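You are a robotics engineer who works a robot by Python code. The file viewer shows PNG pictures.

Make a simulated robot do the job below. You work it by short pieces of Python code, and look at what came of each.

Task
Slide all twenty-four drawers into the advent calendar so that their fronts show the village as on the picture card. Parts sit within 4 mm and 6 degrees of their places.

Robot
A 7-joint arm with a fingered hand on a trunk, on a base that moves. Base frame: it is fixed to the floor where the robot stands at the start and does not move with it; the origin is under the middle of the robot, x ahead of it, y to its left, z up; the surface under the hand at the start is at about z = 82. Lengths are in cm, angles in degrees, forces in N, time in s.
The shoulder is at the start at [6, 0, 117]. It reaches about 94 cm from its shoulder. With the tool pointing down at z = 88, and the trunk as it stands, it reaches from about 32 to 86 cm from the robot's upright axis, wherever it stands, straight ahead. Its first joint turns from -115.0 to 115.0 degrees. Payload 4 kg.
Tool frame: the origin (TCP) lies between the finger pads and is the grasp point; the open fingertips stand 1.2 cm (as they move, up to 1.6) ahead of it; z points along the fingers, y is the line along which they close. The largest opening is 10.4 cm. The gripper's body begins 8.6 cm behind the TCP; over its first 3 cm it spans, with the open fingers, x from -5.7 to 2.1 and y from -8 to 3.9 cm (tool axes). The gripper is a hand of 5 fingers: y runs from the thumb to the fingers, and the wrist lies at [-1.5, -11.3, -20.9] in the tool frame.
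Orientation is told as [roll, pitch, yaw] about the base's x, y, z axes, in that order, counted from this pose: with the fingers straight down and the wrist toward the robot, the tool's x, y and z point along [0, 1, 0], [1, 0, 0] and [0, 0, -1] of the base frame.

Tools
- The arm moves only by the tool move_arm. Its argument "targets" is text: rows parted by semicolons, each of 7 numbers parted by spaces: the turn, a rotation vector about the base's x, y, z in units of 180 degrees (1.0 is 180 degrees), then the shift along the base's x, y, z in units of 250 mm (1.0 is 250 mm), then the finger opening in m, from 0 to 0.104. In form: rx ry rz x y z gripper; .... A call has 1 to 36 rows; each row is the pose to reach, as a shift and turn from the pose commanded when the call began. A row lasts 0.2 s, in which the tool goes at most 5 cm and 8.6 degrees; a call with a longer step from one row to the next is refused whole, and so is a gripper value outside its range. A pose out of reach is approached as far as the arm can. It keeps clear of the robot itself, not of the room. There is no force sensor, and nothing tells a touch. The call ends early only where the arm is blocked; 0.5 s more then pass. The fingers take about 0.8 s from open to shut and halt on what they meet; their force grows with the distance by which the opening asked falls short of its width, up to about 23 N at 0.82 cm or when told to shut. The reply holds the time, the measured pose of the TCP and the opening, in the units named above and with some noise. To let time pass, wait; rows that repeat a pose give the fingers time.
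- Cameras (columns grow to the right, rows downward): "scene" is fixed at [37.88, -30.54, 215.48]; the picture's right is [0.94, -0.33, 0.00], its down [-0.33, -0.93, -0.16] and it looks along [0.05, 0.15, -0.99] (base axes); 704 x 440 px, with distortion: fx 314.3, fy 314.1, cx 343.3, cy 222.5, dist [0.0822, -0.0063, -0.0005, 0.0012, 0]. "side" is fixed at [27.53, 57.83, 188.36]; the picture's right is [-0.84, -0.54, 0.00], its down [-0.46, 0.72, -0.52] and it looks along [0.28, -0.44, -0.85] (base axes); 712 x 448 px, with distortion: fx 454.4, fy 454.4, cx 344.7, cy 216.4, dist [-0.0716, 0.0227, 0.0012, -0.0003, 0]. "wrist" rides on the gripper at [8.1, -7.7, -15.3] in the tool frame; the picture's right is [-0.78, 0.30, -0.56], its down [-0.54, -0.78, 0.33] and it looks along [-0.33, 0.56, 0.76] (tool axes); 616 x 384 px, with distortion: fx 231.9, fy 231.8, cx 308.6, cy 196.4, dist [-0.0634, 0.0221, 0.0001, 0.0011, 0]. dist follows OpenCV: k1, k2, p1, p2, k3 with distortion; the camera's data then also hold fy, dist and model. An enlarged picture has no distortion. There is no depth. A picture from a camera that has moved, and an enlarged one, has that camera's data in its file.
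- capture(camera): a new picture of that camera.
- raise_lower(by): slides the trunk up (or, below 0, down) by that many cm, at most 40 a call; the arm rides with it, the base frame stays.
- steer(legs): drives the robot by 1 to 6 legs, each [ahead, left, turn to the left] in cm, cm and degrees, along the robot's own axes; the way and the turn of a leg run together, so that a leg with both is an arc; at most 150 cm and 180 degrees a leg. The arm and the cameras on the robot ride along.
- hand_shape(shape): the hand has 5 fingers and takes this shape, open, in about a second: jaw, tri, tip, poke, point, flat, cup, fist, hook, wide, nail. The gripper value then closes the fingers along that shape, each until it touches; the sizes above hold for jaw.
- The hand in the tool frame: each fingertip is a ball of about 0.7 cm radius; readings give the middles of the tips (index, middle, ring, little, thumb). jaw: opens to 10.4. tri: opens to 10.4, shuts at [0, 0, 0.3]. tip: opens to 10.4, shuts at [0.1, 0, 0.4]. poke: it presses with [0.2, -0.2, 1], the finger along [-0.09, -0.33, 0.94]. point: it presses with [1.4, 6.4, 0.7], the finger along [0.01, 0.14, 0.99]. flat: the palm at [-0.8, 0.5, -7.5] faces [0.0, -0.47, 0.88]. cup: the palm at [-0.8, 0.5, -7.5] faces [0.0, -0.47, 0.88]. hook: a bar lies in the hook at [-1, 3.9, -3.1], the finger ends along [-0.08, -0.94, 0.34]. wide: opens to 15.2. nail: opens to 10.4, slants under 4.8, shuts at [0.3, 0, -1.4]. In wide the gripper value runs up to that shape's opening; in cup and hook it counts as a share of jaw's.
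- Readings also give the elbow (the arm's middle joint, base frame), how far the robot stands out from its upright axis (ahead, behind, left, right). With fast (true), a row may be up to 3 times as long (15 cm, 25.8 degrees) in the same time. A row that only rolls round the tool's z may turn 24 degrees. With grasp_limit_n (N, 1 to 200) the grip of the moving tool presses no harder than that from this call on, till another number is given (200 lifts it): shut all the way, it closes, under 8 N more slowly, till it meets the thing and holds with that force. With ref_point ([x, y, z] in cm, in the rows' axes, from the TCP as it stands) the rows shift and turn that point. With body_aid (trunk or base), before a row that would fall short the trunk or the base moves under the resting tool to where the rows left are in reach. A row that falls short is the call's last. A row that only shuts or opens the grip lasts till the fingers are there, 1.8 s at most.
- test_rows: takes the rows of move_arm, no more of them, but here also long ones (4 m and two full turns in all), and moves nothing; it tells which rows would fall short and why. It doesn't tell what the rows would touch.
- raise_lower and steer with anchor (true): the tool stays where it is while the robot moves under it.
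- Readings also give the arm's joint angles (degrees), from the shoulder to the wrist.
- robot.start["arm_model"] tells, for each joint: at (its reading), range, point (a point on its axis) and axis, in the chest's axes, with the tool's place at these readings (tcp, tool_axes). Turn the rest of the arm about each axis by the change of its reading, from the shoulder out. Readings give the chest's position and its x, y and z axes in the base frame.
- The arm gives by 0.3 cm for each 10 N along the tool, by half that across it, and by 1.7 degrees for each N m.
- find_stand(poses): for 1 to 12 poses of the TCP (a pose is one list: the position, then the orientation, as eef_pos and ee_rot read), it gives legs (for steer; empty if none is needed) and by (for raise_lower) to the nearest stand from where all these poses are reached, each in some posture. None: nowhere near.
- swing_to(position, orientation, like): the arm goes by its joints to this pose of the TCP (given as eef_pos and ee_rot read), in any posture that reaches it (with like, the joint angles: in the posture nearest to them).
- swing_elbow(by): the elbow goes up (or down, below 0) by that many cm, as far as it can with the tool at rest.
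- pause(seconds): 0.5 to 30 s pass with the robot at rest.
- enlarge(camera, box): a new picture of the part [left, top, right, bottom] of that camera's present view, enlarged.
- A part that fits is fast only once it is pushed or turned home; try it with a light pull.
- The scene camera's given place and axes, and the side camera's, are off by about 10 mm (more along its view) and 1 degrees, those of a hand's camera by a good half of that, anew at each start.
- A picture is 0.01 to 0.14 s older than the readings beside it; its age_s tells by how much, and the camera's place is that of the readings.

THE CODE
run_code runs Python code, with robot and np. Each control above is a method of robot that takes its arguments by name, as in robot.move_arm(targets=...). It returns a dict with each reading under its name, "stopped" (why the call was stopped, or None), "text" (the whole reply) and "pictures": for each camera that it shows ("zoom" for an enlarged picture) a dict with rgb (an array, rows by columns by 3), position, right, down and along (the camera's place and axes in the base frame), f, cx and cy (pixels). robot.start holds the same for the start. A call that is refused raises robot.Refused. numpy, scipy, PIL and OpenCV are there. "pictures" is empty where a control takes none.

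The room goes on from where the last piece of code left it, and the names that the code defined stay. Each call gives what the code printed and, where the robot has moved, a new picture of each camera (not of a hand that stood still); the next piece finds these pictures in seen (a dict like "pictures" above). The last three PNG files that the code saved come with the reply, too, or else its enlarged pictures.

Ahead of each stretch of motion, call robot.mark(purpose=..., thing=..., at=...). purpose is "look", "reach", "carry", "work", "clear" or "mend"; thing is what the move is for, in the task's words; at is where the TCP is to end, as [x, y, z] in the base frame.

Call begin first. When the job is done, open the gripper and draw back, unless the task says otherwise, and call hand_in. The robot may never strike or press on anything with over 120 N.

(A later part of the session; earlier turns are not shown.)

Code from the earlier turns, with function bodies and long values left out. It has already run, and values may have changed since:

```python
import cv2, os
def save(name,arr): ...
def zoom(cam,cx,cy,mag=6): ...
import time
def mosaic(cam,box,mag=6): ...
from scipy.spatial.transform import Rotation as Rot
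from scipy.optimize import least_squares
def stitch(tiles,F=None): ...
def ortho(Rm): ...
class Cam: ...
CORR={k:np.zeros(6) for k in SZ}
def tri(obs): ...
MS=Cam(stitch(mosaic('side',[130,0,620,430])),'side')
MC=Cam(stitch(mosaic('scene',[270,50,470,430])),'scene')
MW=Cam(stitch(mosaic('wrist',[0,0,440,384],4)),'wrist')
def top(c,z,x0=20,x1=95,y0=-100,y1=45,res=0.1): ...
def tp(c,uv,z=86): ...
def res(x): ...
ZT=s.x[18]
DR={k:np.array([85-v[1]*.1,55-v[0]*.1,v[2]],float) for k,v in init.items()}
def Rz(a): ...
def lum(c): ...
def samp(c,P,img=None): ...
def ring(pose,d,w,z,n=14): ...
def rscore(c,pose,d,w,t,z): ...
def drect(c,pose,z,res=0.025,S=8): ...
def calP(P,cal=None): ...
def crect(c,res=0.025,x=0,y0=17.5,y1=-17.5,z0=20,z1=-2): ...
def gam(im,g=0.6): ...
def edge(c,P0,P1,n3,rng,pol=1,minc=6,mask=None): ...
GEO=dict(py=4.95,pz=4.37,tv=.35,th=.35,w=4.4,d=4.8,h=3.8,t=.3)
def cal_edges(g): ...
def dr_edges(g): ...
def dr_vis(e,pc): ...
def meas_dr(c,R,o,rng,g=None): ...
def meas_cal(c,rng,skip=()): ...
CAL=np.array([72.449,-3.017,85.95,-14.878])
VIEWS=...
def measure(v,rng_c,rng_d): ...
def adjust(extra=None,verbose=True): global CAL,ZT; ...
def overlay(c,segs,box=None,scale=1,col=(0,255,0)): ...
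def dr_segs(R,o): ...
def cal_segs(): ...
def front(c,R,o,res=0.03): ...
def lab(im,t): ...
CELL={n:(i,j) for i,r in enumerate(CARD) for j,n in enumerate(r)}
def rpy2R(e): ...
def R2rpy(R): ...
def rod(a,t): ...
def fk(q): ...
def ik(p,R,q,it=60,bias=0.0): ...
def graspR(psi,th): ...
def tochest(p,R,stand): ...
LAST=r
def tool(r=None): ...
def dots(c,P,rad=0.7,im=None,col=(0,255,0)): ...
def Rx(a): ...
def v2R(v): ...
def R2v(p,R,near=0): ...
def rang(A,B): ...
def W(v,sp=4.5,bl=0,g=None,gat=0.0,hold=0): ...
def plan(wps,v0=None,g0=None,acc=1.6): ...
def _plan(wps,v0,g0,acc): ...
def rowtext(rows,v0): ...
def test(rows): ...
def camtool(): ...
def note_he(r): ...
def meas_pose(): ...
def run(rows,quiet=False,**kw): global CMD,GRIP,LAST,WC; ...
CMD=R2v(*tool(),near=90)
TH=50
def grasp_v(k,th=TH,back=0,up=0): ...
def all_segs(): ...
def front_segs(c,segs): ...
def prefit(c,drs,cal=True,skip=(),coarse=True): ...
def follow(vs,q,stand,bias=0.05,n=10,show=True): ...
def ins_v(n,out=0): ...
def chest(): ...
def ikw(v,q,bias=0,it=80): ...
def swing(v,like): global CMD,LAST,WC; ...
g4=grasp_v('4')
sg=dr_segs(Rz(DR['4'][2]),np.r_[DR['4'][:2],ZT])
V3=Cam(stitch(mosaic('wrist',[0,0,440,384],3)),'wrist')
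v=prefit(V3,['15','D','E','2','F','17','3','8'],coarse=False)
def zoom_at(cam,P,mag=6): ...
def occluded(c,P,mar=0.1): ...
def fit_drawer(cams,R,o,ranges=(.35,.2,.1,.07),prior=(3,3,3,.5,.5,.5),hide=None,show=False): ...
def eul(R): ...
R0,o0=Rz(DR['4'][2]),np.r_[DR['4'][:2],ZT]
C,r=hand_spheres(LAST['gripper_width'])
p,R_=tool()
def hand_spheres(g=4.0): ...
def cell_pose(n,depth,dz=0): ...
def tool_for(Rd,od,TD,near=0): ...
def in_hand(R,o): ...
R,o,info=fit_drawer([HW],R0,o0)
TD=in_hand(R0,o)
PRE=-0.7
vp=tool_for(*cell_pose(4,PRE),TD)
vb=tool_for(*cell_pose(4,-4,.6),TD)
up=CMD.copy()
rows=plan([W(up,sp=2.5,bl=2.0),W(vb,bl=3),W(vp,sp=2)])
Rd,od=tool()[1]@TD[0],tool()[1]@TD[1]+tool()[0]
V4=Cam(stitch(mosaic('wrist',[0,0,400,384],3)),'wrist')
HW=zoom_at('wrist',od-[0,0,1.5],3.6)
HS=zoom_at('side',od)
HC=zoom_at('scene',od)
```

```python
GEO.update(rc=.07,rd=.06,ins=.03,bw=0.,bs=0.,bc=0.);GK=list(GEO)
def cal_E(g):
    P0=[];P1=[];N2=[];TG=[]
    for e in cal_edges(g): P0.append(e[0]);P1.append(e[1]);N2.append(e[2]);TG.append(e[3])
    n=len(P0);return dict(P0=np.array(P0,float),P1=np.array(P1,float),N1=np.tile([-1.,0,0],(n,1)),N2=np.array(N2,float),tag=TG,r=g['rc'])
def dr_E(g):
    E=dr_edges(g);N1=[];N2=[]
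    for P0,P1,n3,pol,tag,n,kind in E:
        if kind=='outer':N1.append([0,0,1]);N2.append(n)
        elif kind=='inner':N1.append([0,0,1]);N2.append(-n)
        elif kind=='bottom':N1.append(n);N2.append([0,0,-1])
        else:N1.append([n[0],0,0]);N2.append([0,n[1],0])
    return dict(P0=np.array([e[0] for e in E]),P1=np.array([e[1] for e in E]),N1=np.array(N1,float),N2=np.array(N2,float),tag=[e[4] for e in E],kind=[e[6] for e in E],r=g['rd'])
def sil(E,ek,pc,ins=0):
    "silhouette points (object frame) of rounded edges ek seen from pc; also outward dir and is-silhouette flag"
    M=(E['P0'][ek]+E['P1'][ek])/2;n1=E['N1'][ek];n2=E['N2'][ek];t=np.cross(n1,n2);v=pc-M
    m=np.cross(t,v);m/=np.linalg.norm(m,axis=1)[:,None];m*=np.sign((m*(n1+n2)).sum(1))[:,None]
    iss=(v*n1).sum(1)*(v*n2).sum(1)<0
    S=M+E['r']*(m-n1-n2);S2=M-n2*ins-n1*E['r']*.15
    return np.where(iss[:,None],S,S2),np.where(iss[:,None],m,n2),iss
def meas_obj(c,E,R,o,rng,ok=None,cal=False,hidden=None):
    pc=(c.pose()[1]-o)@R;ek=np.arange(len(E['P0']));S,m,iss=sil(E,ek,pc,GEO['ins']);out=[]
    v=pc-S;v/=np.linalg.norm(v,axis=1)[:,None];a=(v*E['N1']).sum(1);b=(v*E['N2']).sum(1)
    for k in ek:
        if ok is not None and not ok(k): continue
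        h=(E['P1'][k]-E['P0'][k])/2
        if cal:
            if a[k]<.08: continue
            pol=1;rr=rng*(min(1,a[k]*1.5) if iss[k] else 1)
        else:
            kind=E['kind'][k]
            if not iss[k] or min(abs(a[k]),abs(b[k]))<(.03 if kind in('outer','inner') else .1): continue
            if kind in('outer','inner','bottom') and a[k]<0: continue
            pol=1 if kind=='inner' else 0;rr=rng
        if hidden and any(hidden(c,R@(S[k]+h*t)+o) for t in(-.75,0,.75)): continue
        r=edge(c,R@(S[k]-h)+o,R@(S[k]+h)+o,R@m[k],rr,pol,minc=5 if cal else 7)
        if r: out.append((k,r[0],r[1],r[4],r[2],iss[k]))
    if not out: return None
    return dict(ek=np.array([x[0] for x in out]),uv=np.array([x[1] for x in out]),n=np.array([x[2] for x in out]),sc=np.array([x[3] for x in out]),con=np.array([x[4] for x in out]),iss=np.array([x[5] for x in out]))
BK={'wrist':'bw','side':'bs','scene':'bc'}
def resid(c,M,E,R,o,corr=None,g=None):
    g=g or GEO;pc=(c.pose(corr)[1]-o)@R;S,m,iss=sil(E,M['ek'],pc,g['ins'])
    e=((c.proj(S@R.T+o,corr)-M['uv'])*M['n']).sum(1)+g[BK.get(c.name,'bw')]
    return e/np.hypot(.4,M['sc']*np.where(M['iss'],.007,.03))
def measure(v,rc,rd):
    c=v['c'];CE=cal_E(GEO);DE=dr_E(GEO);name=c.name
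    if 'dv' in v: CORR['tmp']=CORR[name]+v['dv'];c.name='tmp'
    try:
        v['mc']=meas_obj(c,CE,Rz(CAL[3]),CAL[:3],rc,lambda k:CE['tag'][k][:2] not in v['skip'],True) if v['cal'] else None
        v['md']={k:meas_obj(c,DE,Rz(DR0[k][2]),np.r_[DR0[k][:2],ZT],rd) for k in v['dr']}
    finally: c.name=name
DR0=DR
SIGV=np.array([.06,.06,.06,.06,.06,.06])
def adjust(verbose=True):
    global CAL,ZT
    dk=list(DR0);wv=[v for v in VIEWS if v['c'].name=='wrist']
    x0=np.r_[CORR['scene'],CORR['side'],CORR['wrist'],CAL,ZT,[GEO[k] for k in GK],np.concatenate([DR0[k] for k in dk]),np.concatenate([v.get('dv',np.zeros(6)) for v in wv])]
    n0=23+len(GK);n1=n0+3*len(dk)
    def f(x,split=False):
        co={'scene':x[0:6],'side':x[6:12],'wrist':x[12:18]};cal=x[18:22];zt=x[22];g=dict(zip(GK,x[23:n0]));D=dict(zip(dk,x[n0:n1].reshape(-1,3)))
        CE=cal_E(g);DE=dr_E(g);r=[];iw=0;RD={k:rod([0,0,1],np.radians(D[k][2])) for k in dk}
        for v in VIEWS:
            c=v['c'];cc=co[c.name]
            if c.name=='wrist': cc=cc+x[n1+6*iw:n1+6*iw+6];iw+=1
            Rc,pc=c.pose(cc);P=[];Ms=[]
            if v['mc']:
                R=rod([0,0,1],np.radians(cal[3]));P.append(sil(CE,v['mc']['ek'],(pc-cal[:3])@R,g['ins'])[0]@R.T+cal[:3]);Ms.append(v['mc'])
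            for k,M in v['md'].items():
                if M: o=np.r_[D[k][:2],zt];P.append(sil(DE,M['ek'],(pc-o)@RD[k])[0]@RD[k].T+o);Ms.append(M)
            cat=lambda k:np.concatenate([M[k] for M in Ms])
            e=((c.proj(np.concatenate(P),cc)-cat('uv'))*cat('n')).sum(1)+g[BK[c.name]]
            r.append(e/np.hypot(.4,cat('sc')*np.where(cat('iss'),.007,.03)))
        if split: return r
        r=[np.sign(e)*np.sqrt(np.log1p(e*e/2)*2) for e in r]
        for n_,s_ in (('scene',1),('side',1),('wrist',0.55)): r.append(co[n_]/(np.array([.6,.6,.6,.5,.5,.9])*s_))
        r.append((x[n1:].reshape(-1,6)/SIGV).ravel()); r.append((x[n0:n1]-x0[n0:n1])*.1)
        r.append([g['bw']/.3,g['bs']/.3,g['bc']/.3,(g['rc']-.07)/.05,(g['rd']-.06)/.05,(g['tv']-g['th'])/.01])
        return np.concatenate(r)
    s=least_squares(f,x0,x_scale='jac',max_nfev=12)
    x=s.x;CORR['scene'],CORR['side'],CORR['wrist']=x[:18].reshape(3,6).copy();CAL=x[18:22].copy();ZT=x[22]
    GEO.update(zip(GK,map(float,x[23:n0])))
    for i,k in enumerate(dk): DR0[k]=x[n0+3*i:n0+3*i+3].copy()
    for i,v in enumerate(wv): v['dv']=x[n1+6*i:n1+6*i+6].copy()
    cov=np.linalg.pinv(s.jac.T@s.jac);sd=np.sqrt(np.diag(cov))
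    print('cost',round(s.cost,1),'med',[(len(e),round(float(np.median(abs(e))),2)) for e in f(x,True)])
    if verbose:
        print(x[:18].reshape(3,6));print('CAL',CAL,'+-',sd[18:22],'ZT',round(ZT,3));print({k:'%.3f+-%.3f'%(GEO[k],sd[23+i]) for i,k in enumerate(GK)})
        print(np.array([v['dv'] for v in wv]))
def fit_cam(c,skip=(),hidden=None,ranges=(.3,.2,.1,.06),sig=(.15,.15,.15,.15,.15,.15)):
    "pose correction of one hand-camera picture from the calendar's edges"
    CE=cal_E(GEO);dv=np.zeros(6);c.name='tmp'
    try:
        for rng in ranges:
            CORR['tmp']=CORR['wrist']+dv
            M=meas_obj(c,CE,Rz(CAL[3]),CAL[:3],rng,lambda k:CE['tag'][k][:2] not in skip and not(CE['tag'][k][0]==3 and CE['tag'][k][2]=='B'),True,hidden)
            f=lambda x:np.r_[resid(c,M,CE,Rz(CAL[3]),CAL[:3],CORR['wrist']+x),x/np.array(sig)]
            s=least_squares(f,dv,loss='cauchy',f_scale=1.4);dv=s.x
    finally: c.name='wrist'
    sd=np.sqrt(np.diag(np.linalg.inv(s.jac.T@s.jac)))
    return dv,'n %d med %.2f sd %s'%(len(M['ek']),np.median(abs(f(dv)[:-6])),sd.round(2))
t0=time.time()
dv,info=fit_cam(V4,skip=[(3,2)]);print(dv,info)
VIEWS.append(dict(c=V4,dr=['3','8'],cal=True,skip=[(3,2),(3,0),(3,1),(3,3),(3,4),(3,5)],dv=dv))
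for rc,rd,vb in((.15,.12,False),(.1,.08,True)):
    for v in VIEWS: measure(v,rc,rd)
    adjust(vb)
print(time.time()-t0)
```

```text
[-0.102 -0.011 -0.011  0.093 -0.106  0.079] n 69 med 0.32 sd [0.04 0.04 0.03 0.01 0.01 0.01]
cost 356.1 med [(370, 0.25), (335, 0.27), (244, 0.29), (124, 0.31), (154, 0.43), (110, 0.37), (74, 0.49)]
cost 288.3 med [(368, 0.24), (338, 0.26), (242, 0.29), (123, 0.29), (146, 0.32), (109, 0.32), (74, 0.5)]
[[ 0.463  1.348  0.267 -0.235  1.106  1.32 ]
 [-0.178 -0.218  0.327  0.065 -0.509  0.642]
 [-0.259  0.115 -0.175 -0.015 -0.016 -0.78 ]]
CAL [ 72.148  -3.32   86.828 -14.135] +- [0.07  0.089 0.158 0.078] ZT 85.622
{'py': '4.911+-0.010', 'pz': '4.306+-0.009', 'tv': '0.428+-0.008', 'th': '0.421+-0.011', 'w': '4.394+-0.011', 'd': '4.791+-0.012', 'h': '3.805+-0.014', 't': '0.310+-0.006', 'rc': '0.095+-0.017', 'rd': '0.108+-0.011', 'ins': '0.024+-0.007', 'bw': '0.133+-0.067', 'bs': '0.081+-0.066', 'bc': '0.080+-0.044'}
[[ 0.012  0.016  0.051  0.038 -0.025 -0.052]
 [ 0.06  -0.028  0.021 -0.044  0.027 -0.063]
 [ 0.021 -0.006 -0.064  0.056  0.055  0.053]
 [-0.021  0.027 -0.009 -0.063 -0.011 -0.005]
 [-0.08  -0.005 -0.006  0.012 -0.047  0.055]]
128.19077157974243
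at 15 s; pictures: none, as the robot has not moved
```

```python
def fit_drawer(cams,R,o,ranges=(.3,.15,.08,.06),prior=(3,3,3,.5,.5,.5),hidden=None,show=False,ok=None):
    "cams: list of (cam, dv or None)"
    DE=dr_E(GEO);R0,o0=R,o;x=np.zeros(6);hidden=hidden or occluded
    def pose(x): return Rot.from_rotvec(np.radians(x[:3])).as_matrix()@R0,o0+x[3:]
    def co(c,dv): return CORR[c.name]+(0 if dv is None else dv)
    for rng in ranges:
        R,o=pose(x);M=[]
        for c,dv in cams:
            name=c.name;CORR['tmp']=co(c,dv);c.name='tmp';c.real=name
            try: M.append(meas_obj(c,DE,R,o,rng,ok=ok,hidden=hidden))
            finally: c.name=name
        def f(x,split=False):
            R,o=pose(x);r=[resid(c,m,DE,R,o,co(c,dv)) if m else np.zeros(0) for (c,dv),m in zip(cams,M)]
            return r if split else np.concatenate(r+[x/np.array(prior)])
        s=least_squares(f,x,loss='cauchy',f_scale=1.4);x=s.x
    sd=np.sqrt(np.diag(np.linalg.inv(s.jac.T@s.jac)))
    info=' '.join('%s:%d/%.2f'%(c.name,len(e),np.median(abs(e)) if len(e) else 0) for (c,dv),e in zip(cams,f(x,True)))+' sd %s'%sd.round(2)
    if show:
        for (c,dv),m,e in zip(cams,M,f(x,True)):
            if m: print(c.name,[(DE['tag'][k],round(float(a),1)) for k,a in zip(m['ek'],e)])
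    return pose(x)+(info,)
def occluded(c,P,mar=0.05):
    C,r=hand_spheres(max(LAST['gripper_width'],0));p,R=tool();C=C@R.T+p;pc=c.pose()[1]
    keep=np.linalg.norm(C-pc,axis=1)>r+3.5;C=C[keep];r=r[keep]
    d=pc-P;L=np.linalg.norm(d);d=d/L;t=(C-P)@d;dist=np.linalg.norm(C-P-t[:,None]*d,axis=1)
    return bool(((t>.5)&(t<L)&(dist<r+mar)).any())
def rel(n,R,o):
    "back face centre of the drawer against the cell's mouth centre (depth, left, up) and its turn (roll, pitch, yaw)"
    Rc,oc=cell_pose(n,0);b=np.array([GEO['d']/2,0,-GEO['h']/2])
    return np.r_[(R@b+o-(Rc@b+oc))@Rc,eul(Rc.T@R)]
dv4=VIEWS[-1]['dv']
for nm,cams in(('wrist',[(HW,dv4)]),('wristV4',[(V4,dv4)]),('scene',[(HC,None)]),('w+scene',[(HW,dv4),(HC,None)]),('all',[(HW,dv4),(HC,None),(HS,None)])):
    R,o,info=fit_drawer(cams,Rd,od,show=nm in('wrist','all'));print(nm,rel(4,R,o),info)
print('expected',rel(4,Rd,od))
for mag in (3,5):
    c=zoom_at('wrist',od-[0,0,1.5],mag);R,o,info=fit_drawer([(c,dv4)],Rd,od);print(mag,rel(4,R,o),info)
save('a.png',cv2.resize(gam(c.rgb),None,fx=2,fy=2,interpolation=cv2.INTER_CUBIC))
```

```text
wrist [('back_o', -0.8), ('back_o', 0.2), ('front_i', 0.2), ('front_i', -0.5), ('left_i', -0.0), ('left_i', -0.2), ('right_o', 0.7), ('right_o', -0.0), ('v11', 0.2), ('v-1-1', -0.7)]
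wrist [-0.837  0.034  0.017  0.706  1.613  0.039] wrist:10/0.20 sd [0.43 0.47 0.31 0.01 0.02 0.04]
wristV4 [-0.826  0.032  0.013  0.757  1.462  0.047] wrist:10/0.23 sd [0.5  0.54 0.36 0.01 0.02 0.05]
scene [-0.832  0.005 -0.036  0.105  1.445  0.348] scene:11/0.09 sd [1.23 0.62 0.72 0.1  0.1  0.4 ]
w+scene [-0.82   0.016 -0.014  0.568  1.375  0.145] wrist:10/0.39 scene:11/0.37 sd [0.37 0.41 0.32 0.01 0.01 0.02]
wrist [('back_o', -0.9), ('back_o', -0.4), ('front_i', 0.1), ('front_i', -0.4), ('left_i', 0.2), ('left_i', -0.1), ('right_o', 0.5), ('right_o', -0.1), ('v11', -0.5), ('v-1-1', -1.4)]
scene [('back_o', 1.2), ('back_o', 1.1), ('front_i', 0.0), ('front_b', -0.9), ('front_i', 0.3), ('left_o', -0.1), ('left_o', 0.6), ('right_i', 0.4), ('right_i', 0.1), ('v1-1', -1.3), ('v-11', -0.3)]
side [('right_o', 0.2), ('right_o', -0.4)]
all [-0.82   0.014 -0.013  0.556  1.355  0.113] wrist:10/0.39 scene:11/0.38 side:2/0.29 sd [0.36 0.41 0.31 0.01 0.01 0.02]
expected [-0.702  0.129  0.053 -0.     0.1   -0.109]
3 [-0.83   0.031  0.015  0.726  1.519  0.03 ] wrist:10/0.23 sd [0.49 0.54 0.35 0.01 0.02 0.05]
5 [-0.833  0.031  0.007  0.635  1.526  0.088] wrist:10/0.24 sd [0.36 0.38 0.25 0.01 0.02 0.03]
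at 15 s; pictures: a.png
```

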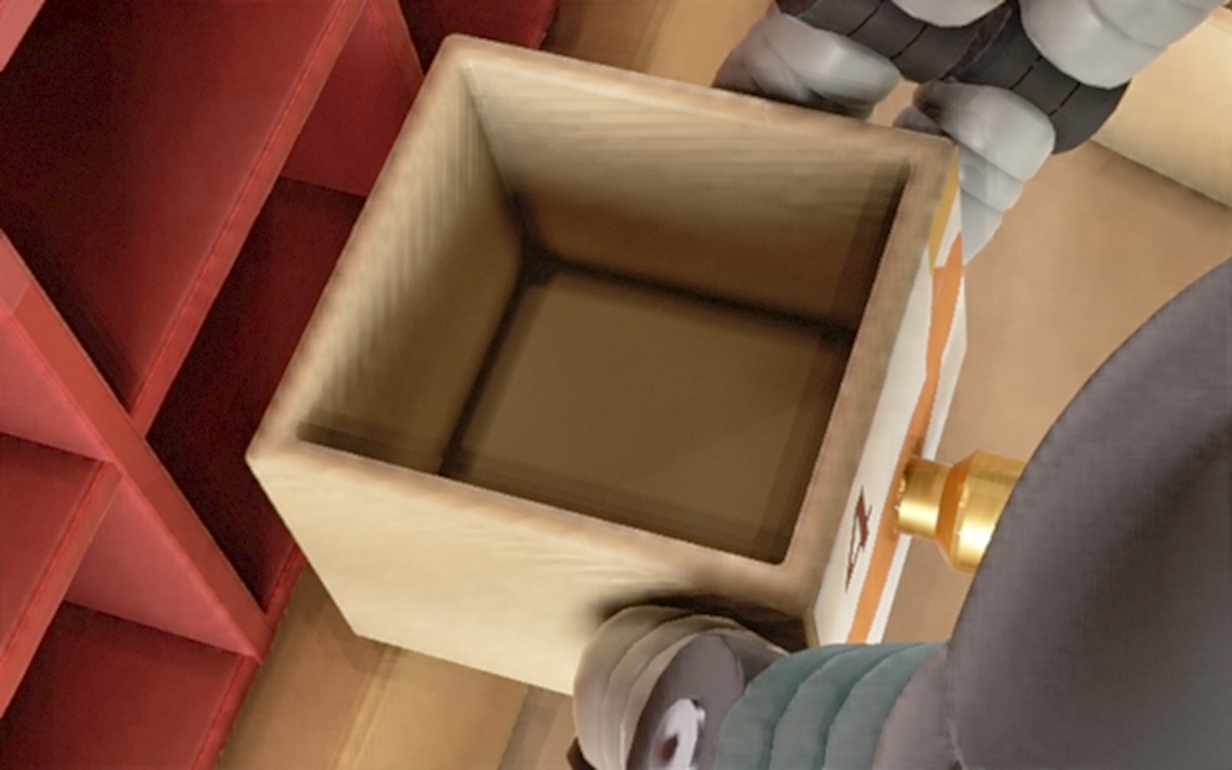

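```python
_old_edges=dr_edges
def dr_edges(g):
    d,w,h,t=g['d']/2,g['w']/2,g['h'],g['t'];E=[]
    for nm,n,a,b in(('back',(1,0),d,w),('front',(-1,0),d,w),('left',(0,1),w,d),('right',(0,-1),w,d)):
        n=np.array([*n,0.]);u=np.cross([0,0,1],n)
        for s0,s1 in((-.88,-.4),(-.3,.3),(.4,.88)):
            E.append((n*a+u*s0*b,n*a+u*s1*b,n,1,nm+'_o',n,'outer'))
            E.append((n*(a-t)+u*s0*(b-t),n*(a-t)+u*s1*(b-t),-n,1,nm+'_i',n,'inner'))
            E.append((n*a+u*s0*b-[0,0,h],n*a+u*s1*b-[0,0,h],np.array([0,0,-1.]),0,nm+'_b',n,'bottom'))
    for sx in(1,-1):
        for sy in(1,-1):
            for z0,z1 in((.08,.48),(.52,.92)):
                E.append((np.array([sx*d,sy*w,-h*z0]),np.array([sx*d,sy*w,-h*z1]),np.array([sx,sy,0.])/1.414,0,'v%d%d'%(sx,sy),np.array([sx,sy,0.]),'vert'))
    return E
for nm,cams in(('wrist',[(c,dv4)]),('w+scene',[(c,dv4),(HC,None)])):
    R,o,info=fit_drawer(cams,Rd,od,show=True);print(nm,rel(4,R,o),info)
def vs_cmd(R,o):
    Rt=v2R(CMD);return Rt.T@R,Rt.T@(o-CMD[:3])
TDc=vs_cmd(R,o)
a=tool_for(*cell_pose(4,-.3),TDc);b=tool_for(*cell_pose(4,.3),TDc);print(CMD,a,b)
run(plan([W(a,sp=.3,bl=.1),W(b,sp=.3)]))
Rd,od=cell_pose(4,.3)
def look_held(n,Rd,od,skip,show=False):
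    global WV,HW,HC
    WV=Cam(stitch(mosaic('wrist',[0,0,360,384],2.2)),'wrist')
    dv,info=fit_cam(WV,skip=skip,hidden=occluded);print('cam',dv,info)
    HW=zoom_at('wrist',od-[0,0,1.5],4.6);HC=zoom_at('scene',od)
    out=[]
    for nm,cams in(('wrist',[(HW,dv)]),('scene',[(HC,None)]),('both',[(HW,dv),(HC,None)])):
        R,o,info=fit_drawer(cams,Rd,od,show=show,hidden=hid);print(nm,rel(n,R,o),info)
    return R,o
def hid(c,P):
    q=(P-CAL[:3])@Rz(CAL[3])
    return q[0]>-.1 or occluded(c,P)
R,o=look_held(4,Rd,od,[(3,2)])
save('a.png',cv2.resize(gam(HW.rgb),None,fx=2,fy=2,interpolation=cv2.INTER_CUBIC));save('b.png',overlay(HC,cal_segs(),scale=1.6))
```

```text
wrist [('back_o', -0.6), ('back_o', -0.3), ('back_o', 0.2), ('front_i', 0.3), ('front_i', -0.1), ('front_i', -0.5), ('front_b', 0.3), ('left_i', -0.1), ('left_b', 0.4), ('left_i', -0.2), ('left_i', -0.3), ('right_o', 0.7), ('right_o', 0.6), ('right_o', 0.2), ('v11', -0.0), ('v11', -0.3), ('v-1-1', -1.5), ('v-1-1', -1.0)]
wrist [-0.824  0.022  0.002  0.464  1.359  0.144] wrist:18/0.30 sd [0.16 0.16 0.16 0.01 0.01 0.02]
wrist [('back_o', -0.9), ('back_o', -0.7), ('back_o', -0.2), ('front_i', 0.2), ('front_i', -0.1), ('front_i', -0.4), ('front_b', -0.1), ('left_i', 0.0), ('left_b', 0.1), ('left_i', -0.1), ('left_i', -0.1), ('right_o', 0.4), ('right_o', 0.3), ('right_o', -0.0), ('v11', -0.4), ('v11', -0.7), ('v-1-1', -1.8), ('v-1-1', -1.4)]
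scene [('back_o', 0.9), ('back_o', 1.5), ('back_o', 0.9), ('front_i', 0.3), ('front_b', -0.3), ('front_i', -0.1), ('front_i', 0.3), ('left_o', -0.2), ('left_o', -0.1), ('left_o', 1.4), ('right_i', 0.3), ('right_i', 0.4), ('right_i', -0.0), ('right_b', -0.7), ('v1-1', -1.2), ('v1-1', -1.7), ('v-11', -0.6), ('v-11', -0.2)]
w+scene [-0.819  0.014 -0.017  0.456  1.317  0.175] wrist:18/0.29 scene:18/0.38 sd [0.15 0.16 0.14 0.01 0.01 0.01]
[ 68.257   0.181  90.151 -13.94   50.1     0.3  ] [ 68.74    0.064  90.079 -14.108  48.784  -0.156] [ 69.322  -0.082  90.079 -14.108  48.784  -0.156]
t 16.2 rows 5 pose [ 69.39  -0.18  90.14 -14.    48.9   -0.  ] err [ 0.07 -0.1   0.06  0.11  0.12  0.16] grip 3.77 q [-10  66   8  76 100 -60  10]
cam [-0.064 -0.047 -0.068 -0.046 -0.004 -0.004] n 69 med 0.32 sd [0.05 0.04 0.04 0.01 0.01 0.01]
wrist [ 0.462 -0.115 -0.16  -0.7    0.117  0.078] wrist:11/0.16 sd [0.81 0.31 0.21 0.01 0.06 0.13]
scene [ 0.454 -0.032 -0.058 -0.076  0.011  0.454] scene:11/0.22 sd [0.95 0.61 0.6  0.12 0.11 0.45]
both [ 0.444 -0.05  -0.062 -0.119  0.075  0.125] wrist:11/0.29 scene:11/0.33 sd [0.31 0.18 0.19 0.01 0.01 0.02]
at 16 s; pictures: scene, wrist, side, a.png, b.png
```

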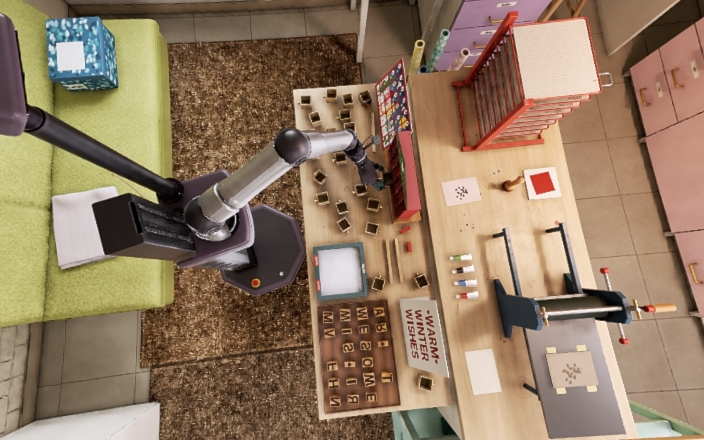

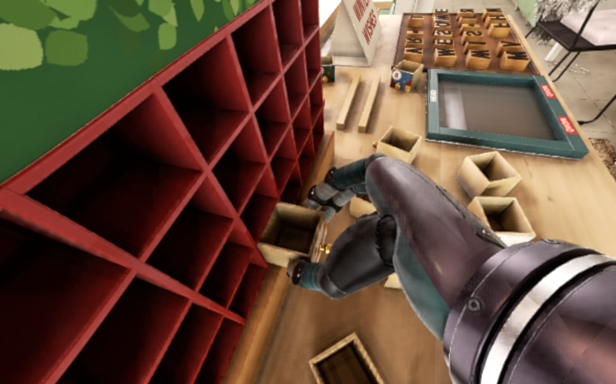

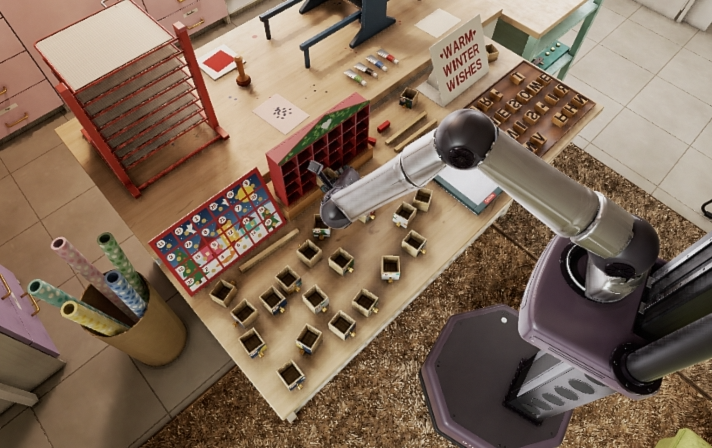

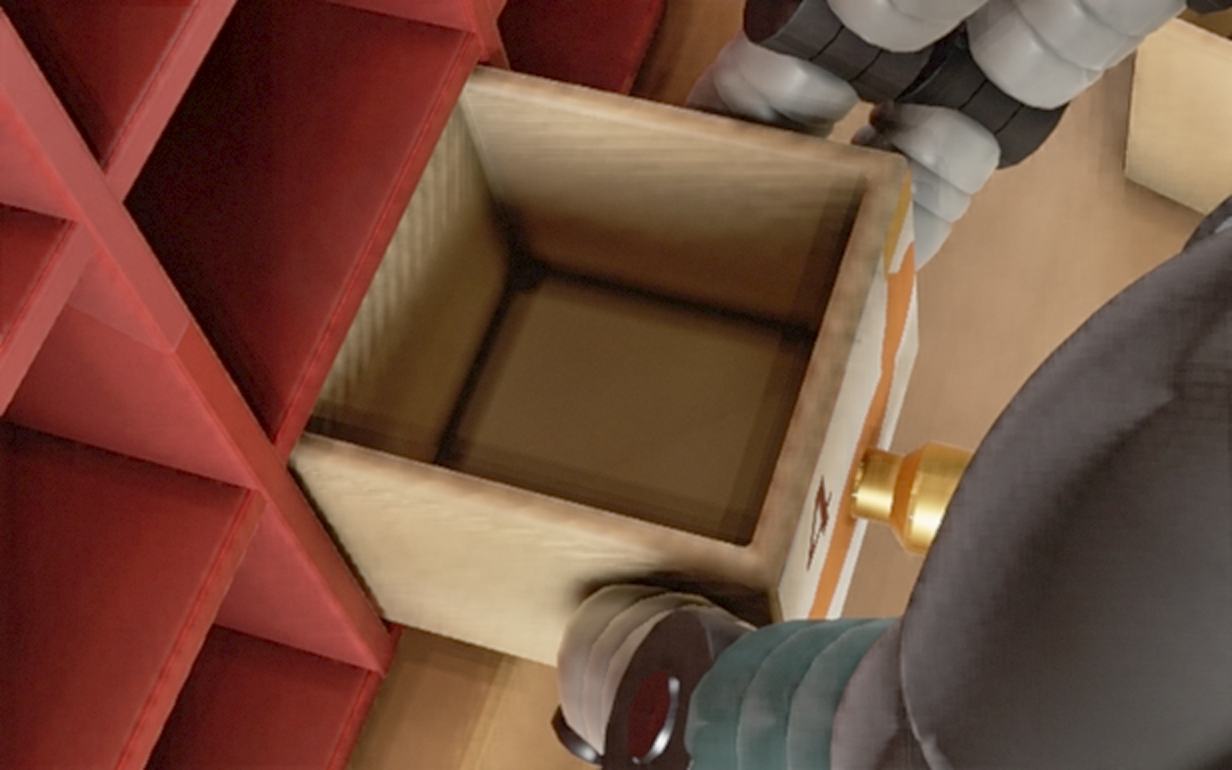

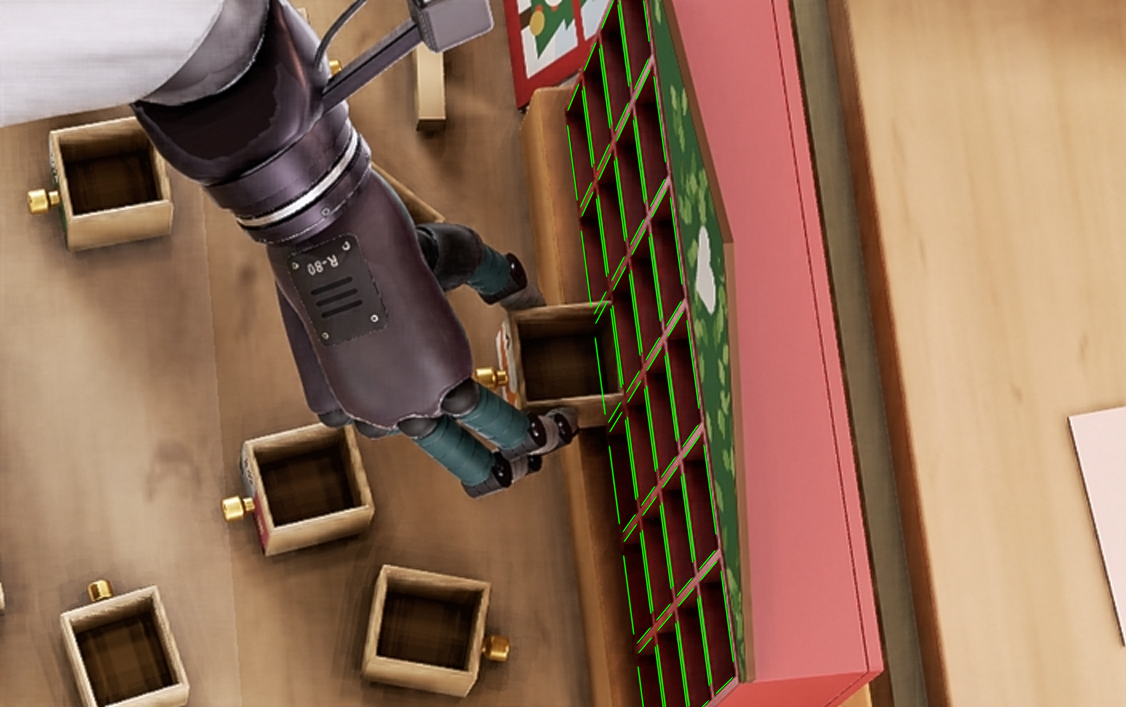

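```python
Rc=Rz(CAL[3]);CORR['tmp']=CORR['wrist']+dv4;V4.name='tmp'
zf=GEO['th']+3*GEO['pz']
im1=V4.rect(calP([6.5,5.2,zf]),-Rc[:,1],-Rc[:,0],10.4,7,.0125);V4.name='wrist'
im1=(255*(im1/255.)**.4).astype(np.uint8)
for d in range(0,7): cv2.line(im1,(0,int((6.5-d)/.0125)),(30,int((6.5-d)/.0125)),(0,255,0),1);cv2.putText(im1,str(d),(32,int((6.5-d)/.0125)+4),0,.5,(0,255,0),1)
save('a.png',im1)
def kview(c,k,dv=None):
    R=Rz(DR[k][2]);o=np.r_[DR[k][:2],ZT];name=c.name
    if dv is not None: CORR['tmp']=CORR[name]+dv;c.name='tmp'
    im=c.rect(o+R@[-GEO['d']/2-2.5,0,.2],R[:,0],-R[:,2],3.5,4.2,.01) if VERT else c.rect(o+R@[-GEO['d']/2+1,1.5,-GEO['h']+KH],-R[:,1],-R[:,0],3,3.5,.01)
    c.name=name;im=np.ascontiguousarray(im)
    if VERT:
        for t in np.arange(0,4,.5): cv2.line(im,(0,int((4-t)*100)),(350,int((4-t)*100)),(0,255,0),1) if t in(1,1.5,2) else None
        for t in (0,1,1.5): cv2.line(im,(int((2.5-t)*100),0),(int((2.5-t)*100),420),(0,255,0),1)
    else:
        for t in (0,1,1.5): cv2.line(im,(0,int((1+t)*100)),(300,int((1+t)*100)),(0,255,0),1)
        cv2.line(im,(150,0),(150,350),(0,255,0),1)
    return im
VERT=True;save('b.png',np.hstack([kview(V3,'17',VIEWS[5]['dv']),kview(V3,'15',VIEWS[5]['dv']),kview(MW,'13',VIEWS[2]['dv']),kview(MC,'14')]))
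VERT=False;KH=1.4;save('c.png',np.hstack([kview(V3,'17',VIEWS[5]['dv']),kview(MS,'17'),kview(MW,'13',VIEWS[2]['dv']),kview(MC,'14'),kview(MS,'14')]))
```

```text
at 16 s; pictures: a.png, b.png, c.png
```

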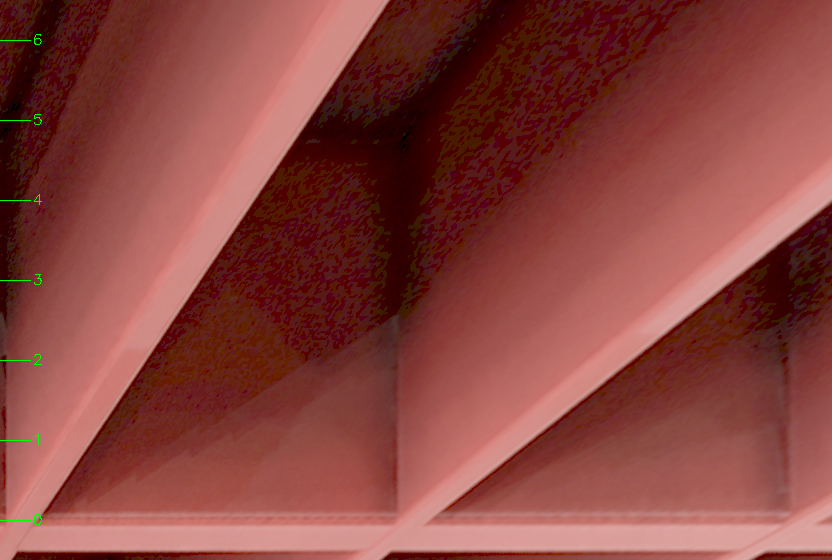

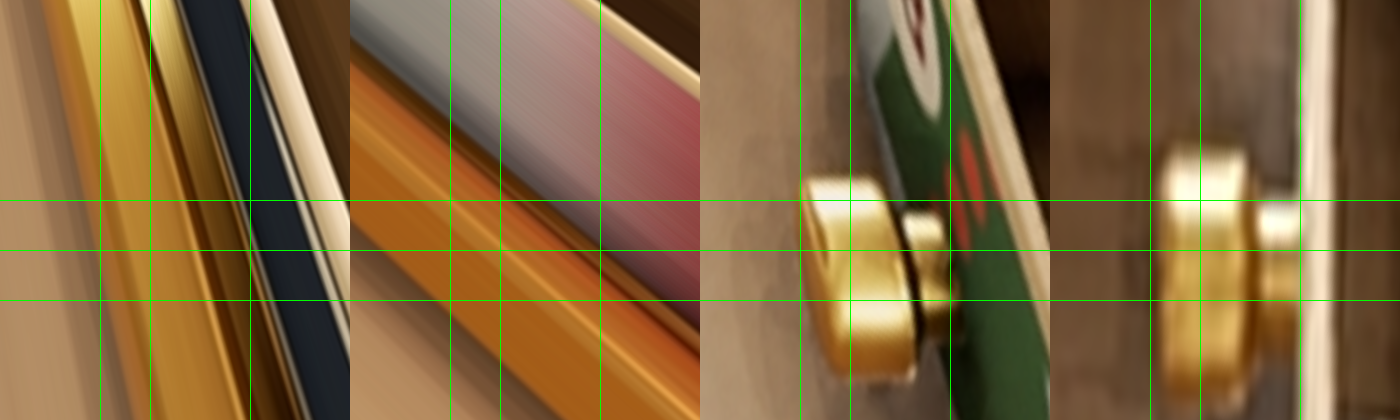

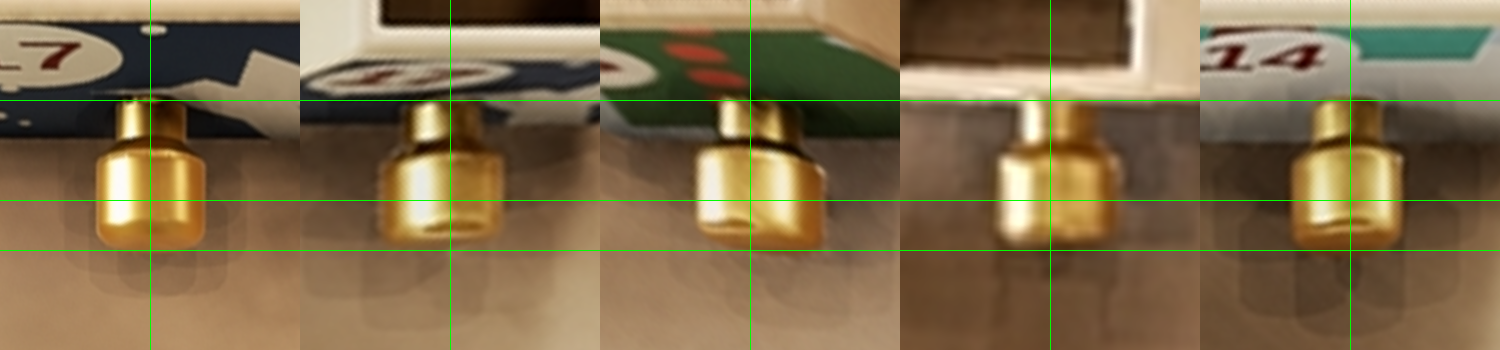

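```python
KL=1.4;KH=1.3;GOPEN=5.6
def idx_tip(g): return np.array([.91,g/2+.73,.40])
def push_v(n,out,th=TH,tip=None,dz=0):
    "tool pose with the index ball's front on the knob when the drawer's front stands out by out"
    i,j=CELL[n];tip=idx_tip(GOPEN) if tip is None else tip
    P=calP([-out-KL-.7,(2.5-j)*GEO['py'],GEO['th']+(3-i)*GEO['pz']+KH+dz]);R=graspR(CAL[3],th)
    return np.r_[P-R@tip,CAL[3],th,0]
def shift(v,d):
    "shift a pose in the calendar's axes"
    v=np.array(v,float);v[:3]+=Rz(CAL[3])@np.asarray(d,float);return v
vin=shift(CMD,[1.9-.44,0.02,0.03])
run(plan([W(vin,sp=.7)]),quiet=True)
robot.mark(purpose='work',thing='drawer 4',at=list(map(float,push_v(4,0)[:3])))
out=GEO['d']-1.9
p0=push_v(4,out+.45,dz=-.1)
rows=[(CMD.copy(),GOPEN)]+plan([W(shift(vin,[-4.8,0,-.3]),sp=2,bl=1.6),W(p0,sp=1.5)],g0=GOPEN)
for v,g in rows: print(((v2R(v)@idx_tip(g)+v[:3]-CAL[:3])@Rz(CAL[3])).round(2))
run(rows);print(LAST['fingertips'])
Rd,od=cell_pose(4,1.9);R,o=look_held(4,Rd,od,[(3,2)])
HW=zoom_at('wrist',od+Rd@[-3,0,-2],3.2)
save('a.png',cv2.resize(gam(HW.rgb),None,fx=2,fy=2,interpolation=cv2.INTER_CUBIC));save('b.png',overlay(HC,cal_segs(),scale=1.6))
```

```text
[-1.12 -1.06  3.59]
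[-2.19 -1.06  3.52]
[-3.95 -1.06  3.41]
[-5.5  -0.67  3.13]
[-5.71  0.47  2.56]
[-5.55  1.67  2.  ]
[-5.44  2.46  1.62]
t 19.6 rows 7 pose [ 67.64   4.05  88.28 -14.4   50.    -0.1 ] err [ 0.23  0.    0.11 -0.26  0.   -0.1 ] grip 5.64 q [-14  68  10  76 102 -63  12]
[[0.84, 3.43, 0.44], [-0.87, 3.52, 0.4], [-2.53, -0.68, -5.51], [-3.57, -0.92, -6.25], [0.05, -3.68, 0.29]]
cam [-0.124  0.002 -0.069  0.06  -0.077 -0.032] n 70 med 0.45 sd [0.05 0.06 0.05 0.02 0.02 0.02]
wrist [ 1.618  0.038  0.025  0.033 -4.251 -0.976] wrist:13/0.28 sd [0.2  0.17 0.25 0.01 0.03 0.04]
scene [ 1.929 -0.214  0.075 -0.425  1.487 -2.39 ] scene:8/0.40 sd [0.75 1.04 0.92 0.12 0.12 0.44]
both [ 1.626  0.025  0.008 -0.035 -4.255 -0.952] wrist:13/0.32 scene:14/0.25 sd [0.19 0.14 0.21 0.01 0.01 0.01]
at 20 s; pictures: scene, wrist, side, a.png, b.png
```

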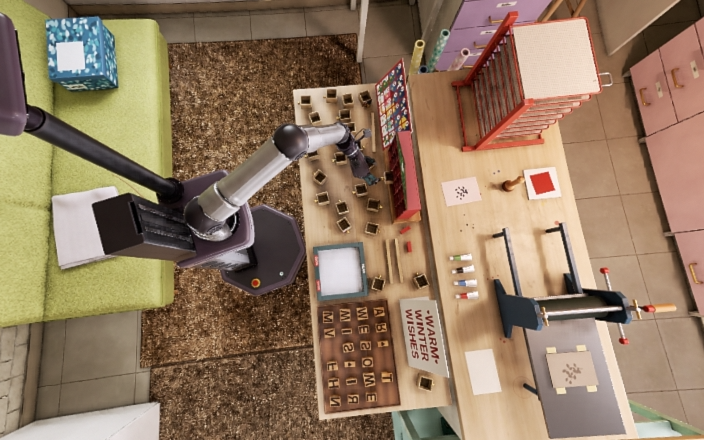

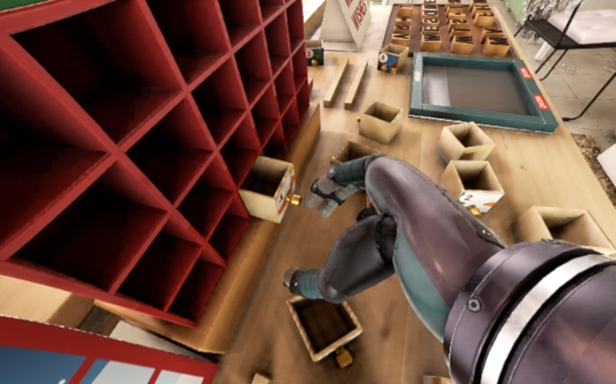

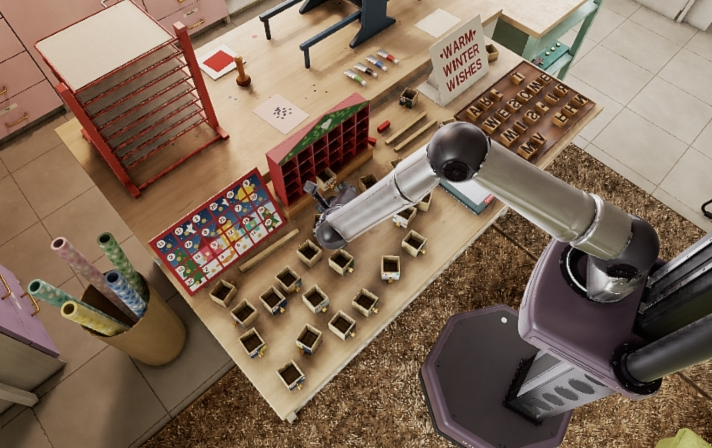

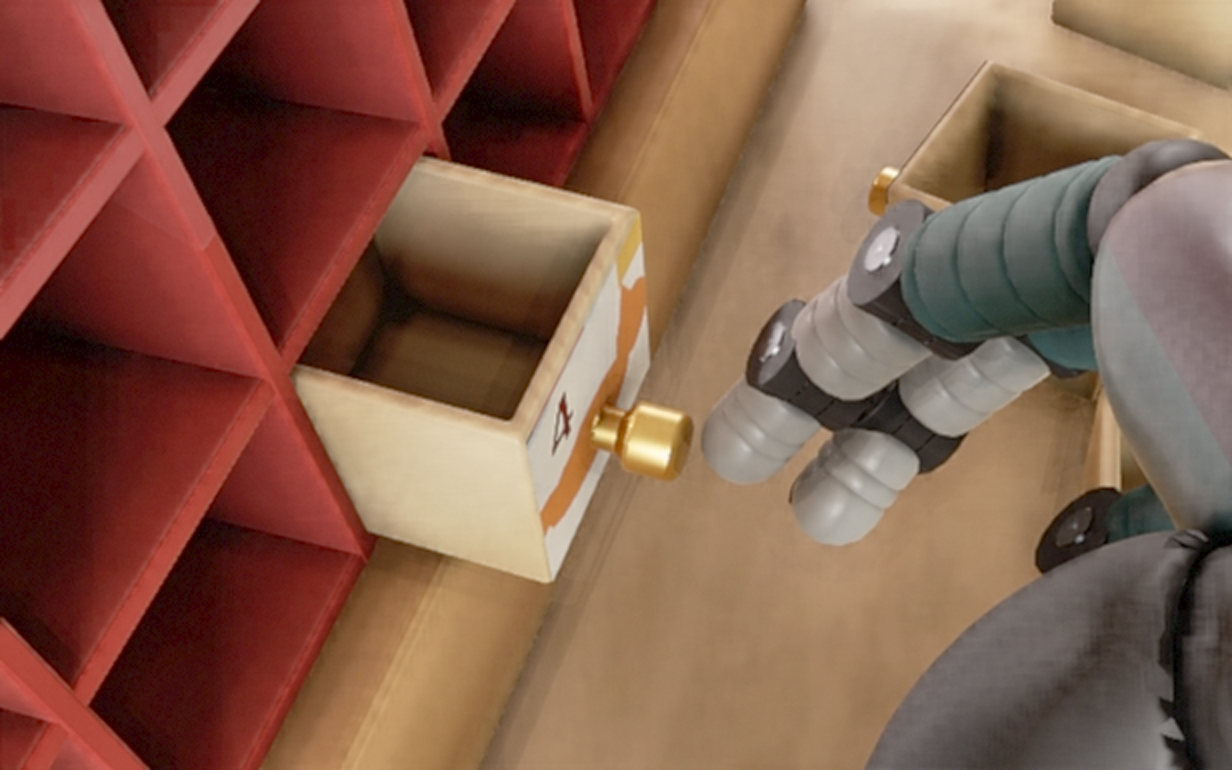

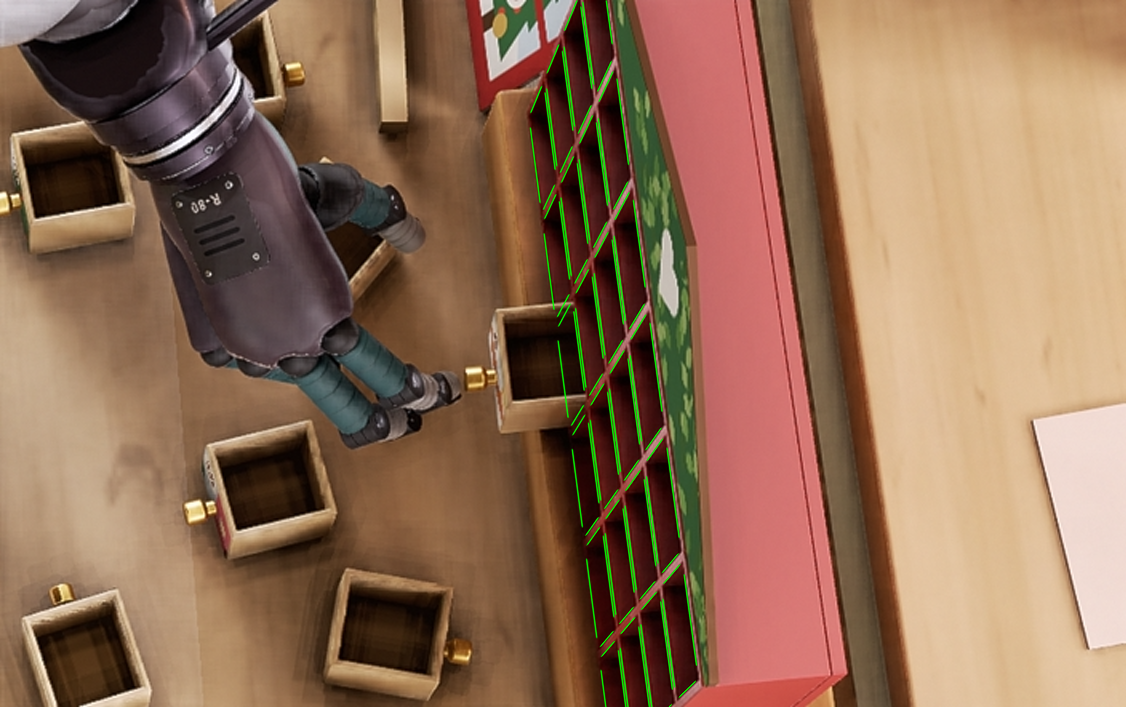

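```python
run(plan([W(push_v(4,2.7,dz=-.2),sp=.8,bl=.3),W(push_v(4,0.05),sp=.9)]))
def check_in(n,show=True):
    "how far the front stands out, from the hand camera"
    Rd,od=cell_pose(n,GEO['d']);c=zoom_at('wrist',od+Rd@[-2.6,0,-2],3.6);c2=zoom_at('scene',od+Rd@[-2.6,0,-2]);c3=zoom_at('side',od+Rd@[-2.6,0,-2])
    return c,c2,c3
c,c2,c3=check_in(4)
save('a.png',cv2.resize(gam(c.rgb),None,fx=2,fy=2,interpolation=cv2.INTER_CUBIC));save('b.png',overlay(c2,cal_segs(),scale=1.6));save('c.png',overlay(c3,cal_segs(),scale=1.6))
```

```text
t 20.9 rows 4 pose [ 70.58   3.32  88.37 -14.4   50.    -0.1 ] err [-0.02  0.08  0.1  -0.26  0.   -0.1 ] grip 5.66 q [-12  71  11  69 103 -64   6]
at 21 s; pictures: scene, wrist, side, a.png, b.png, c.png
```

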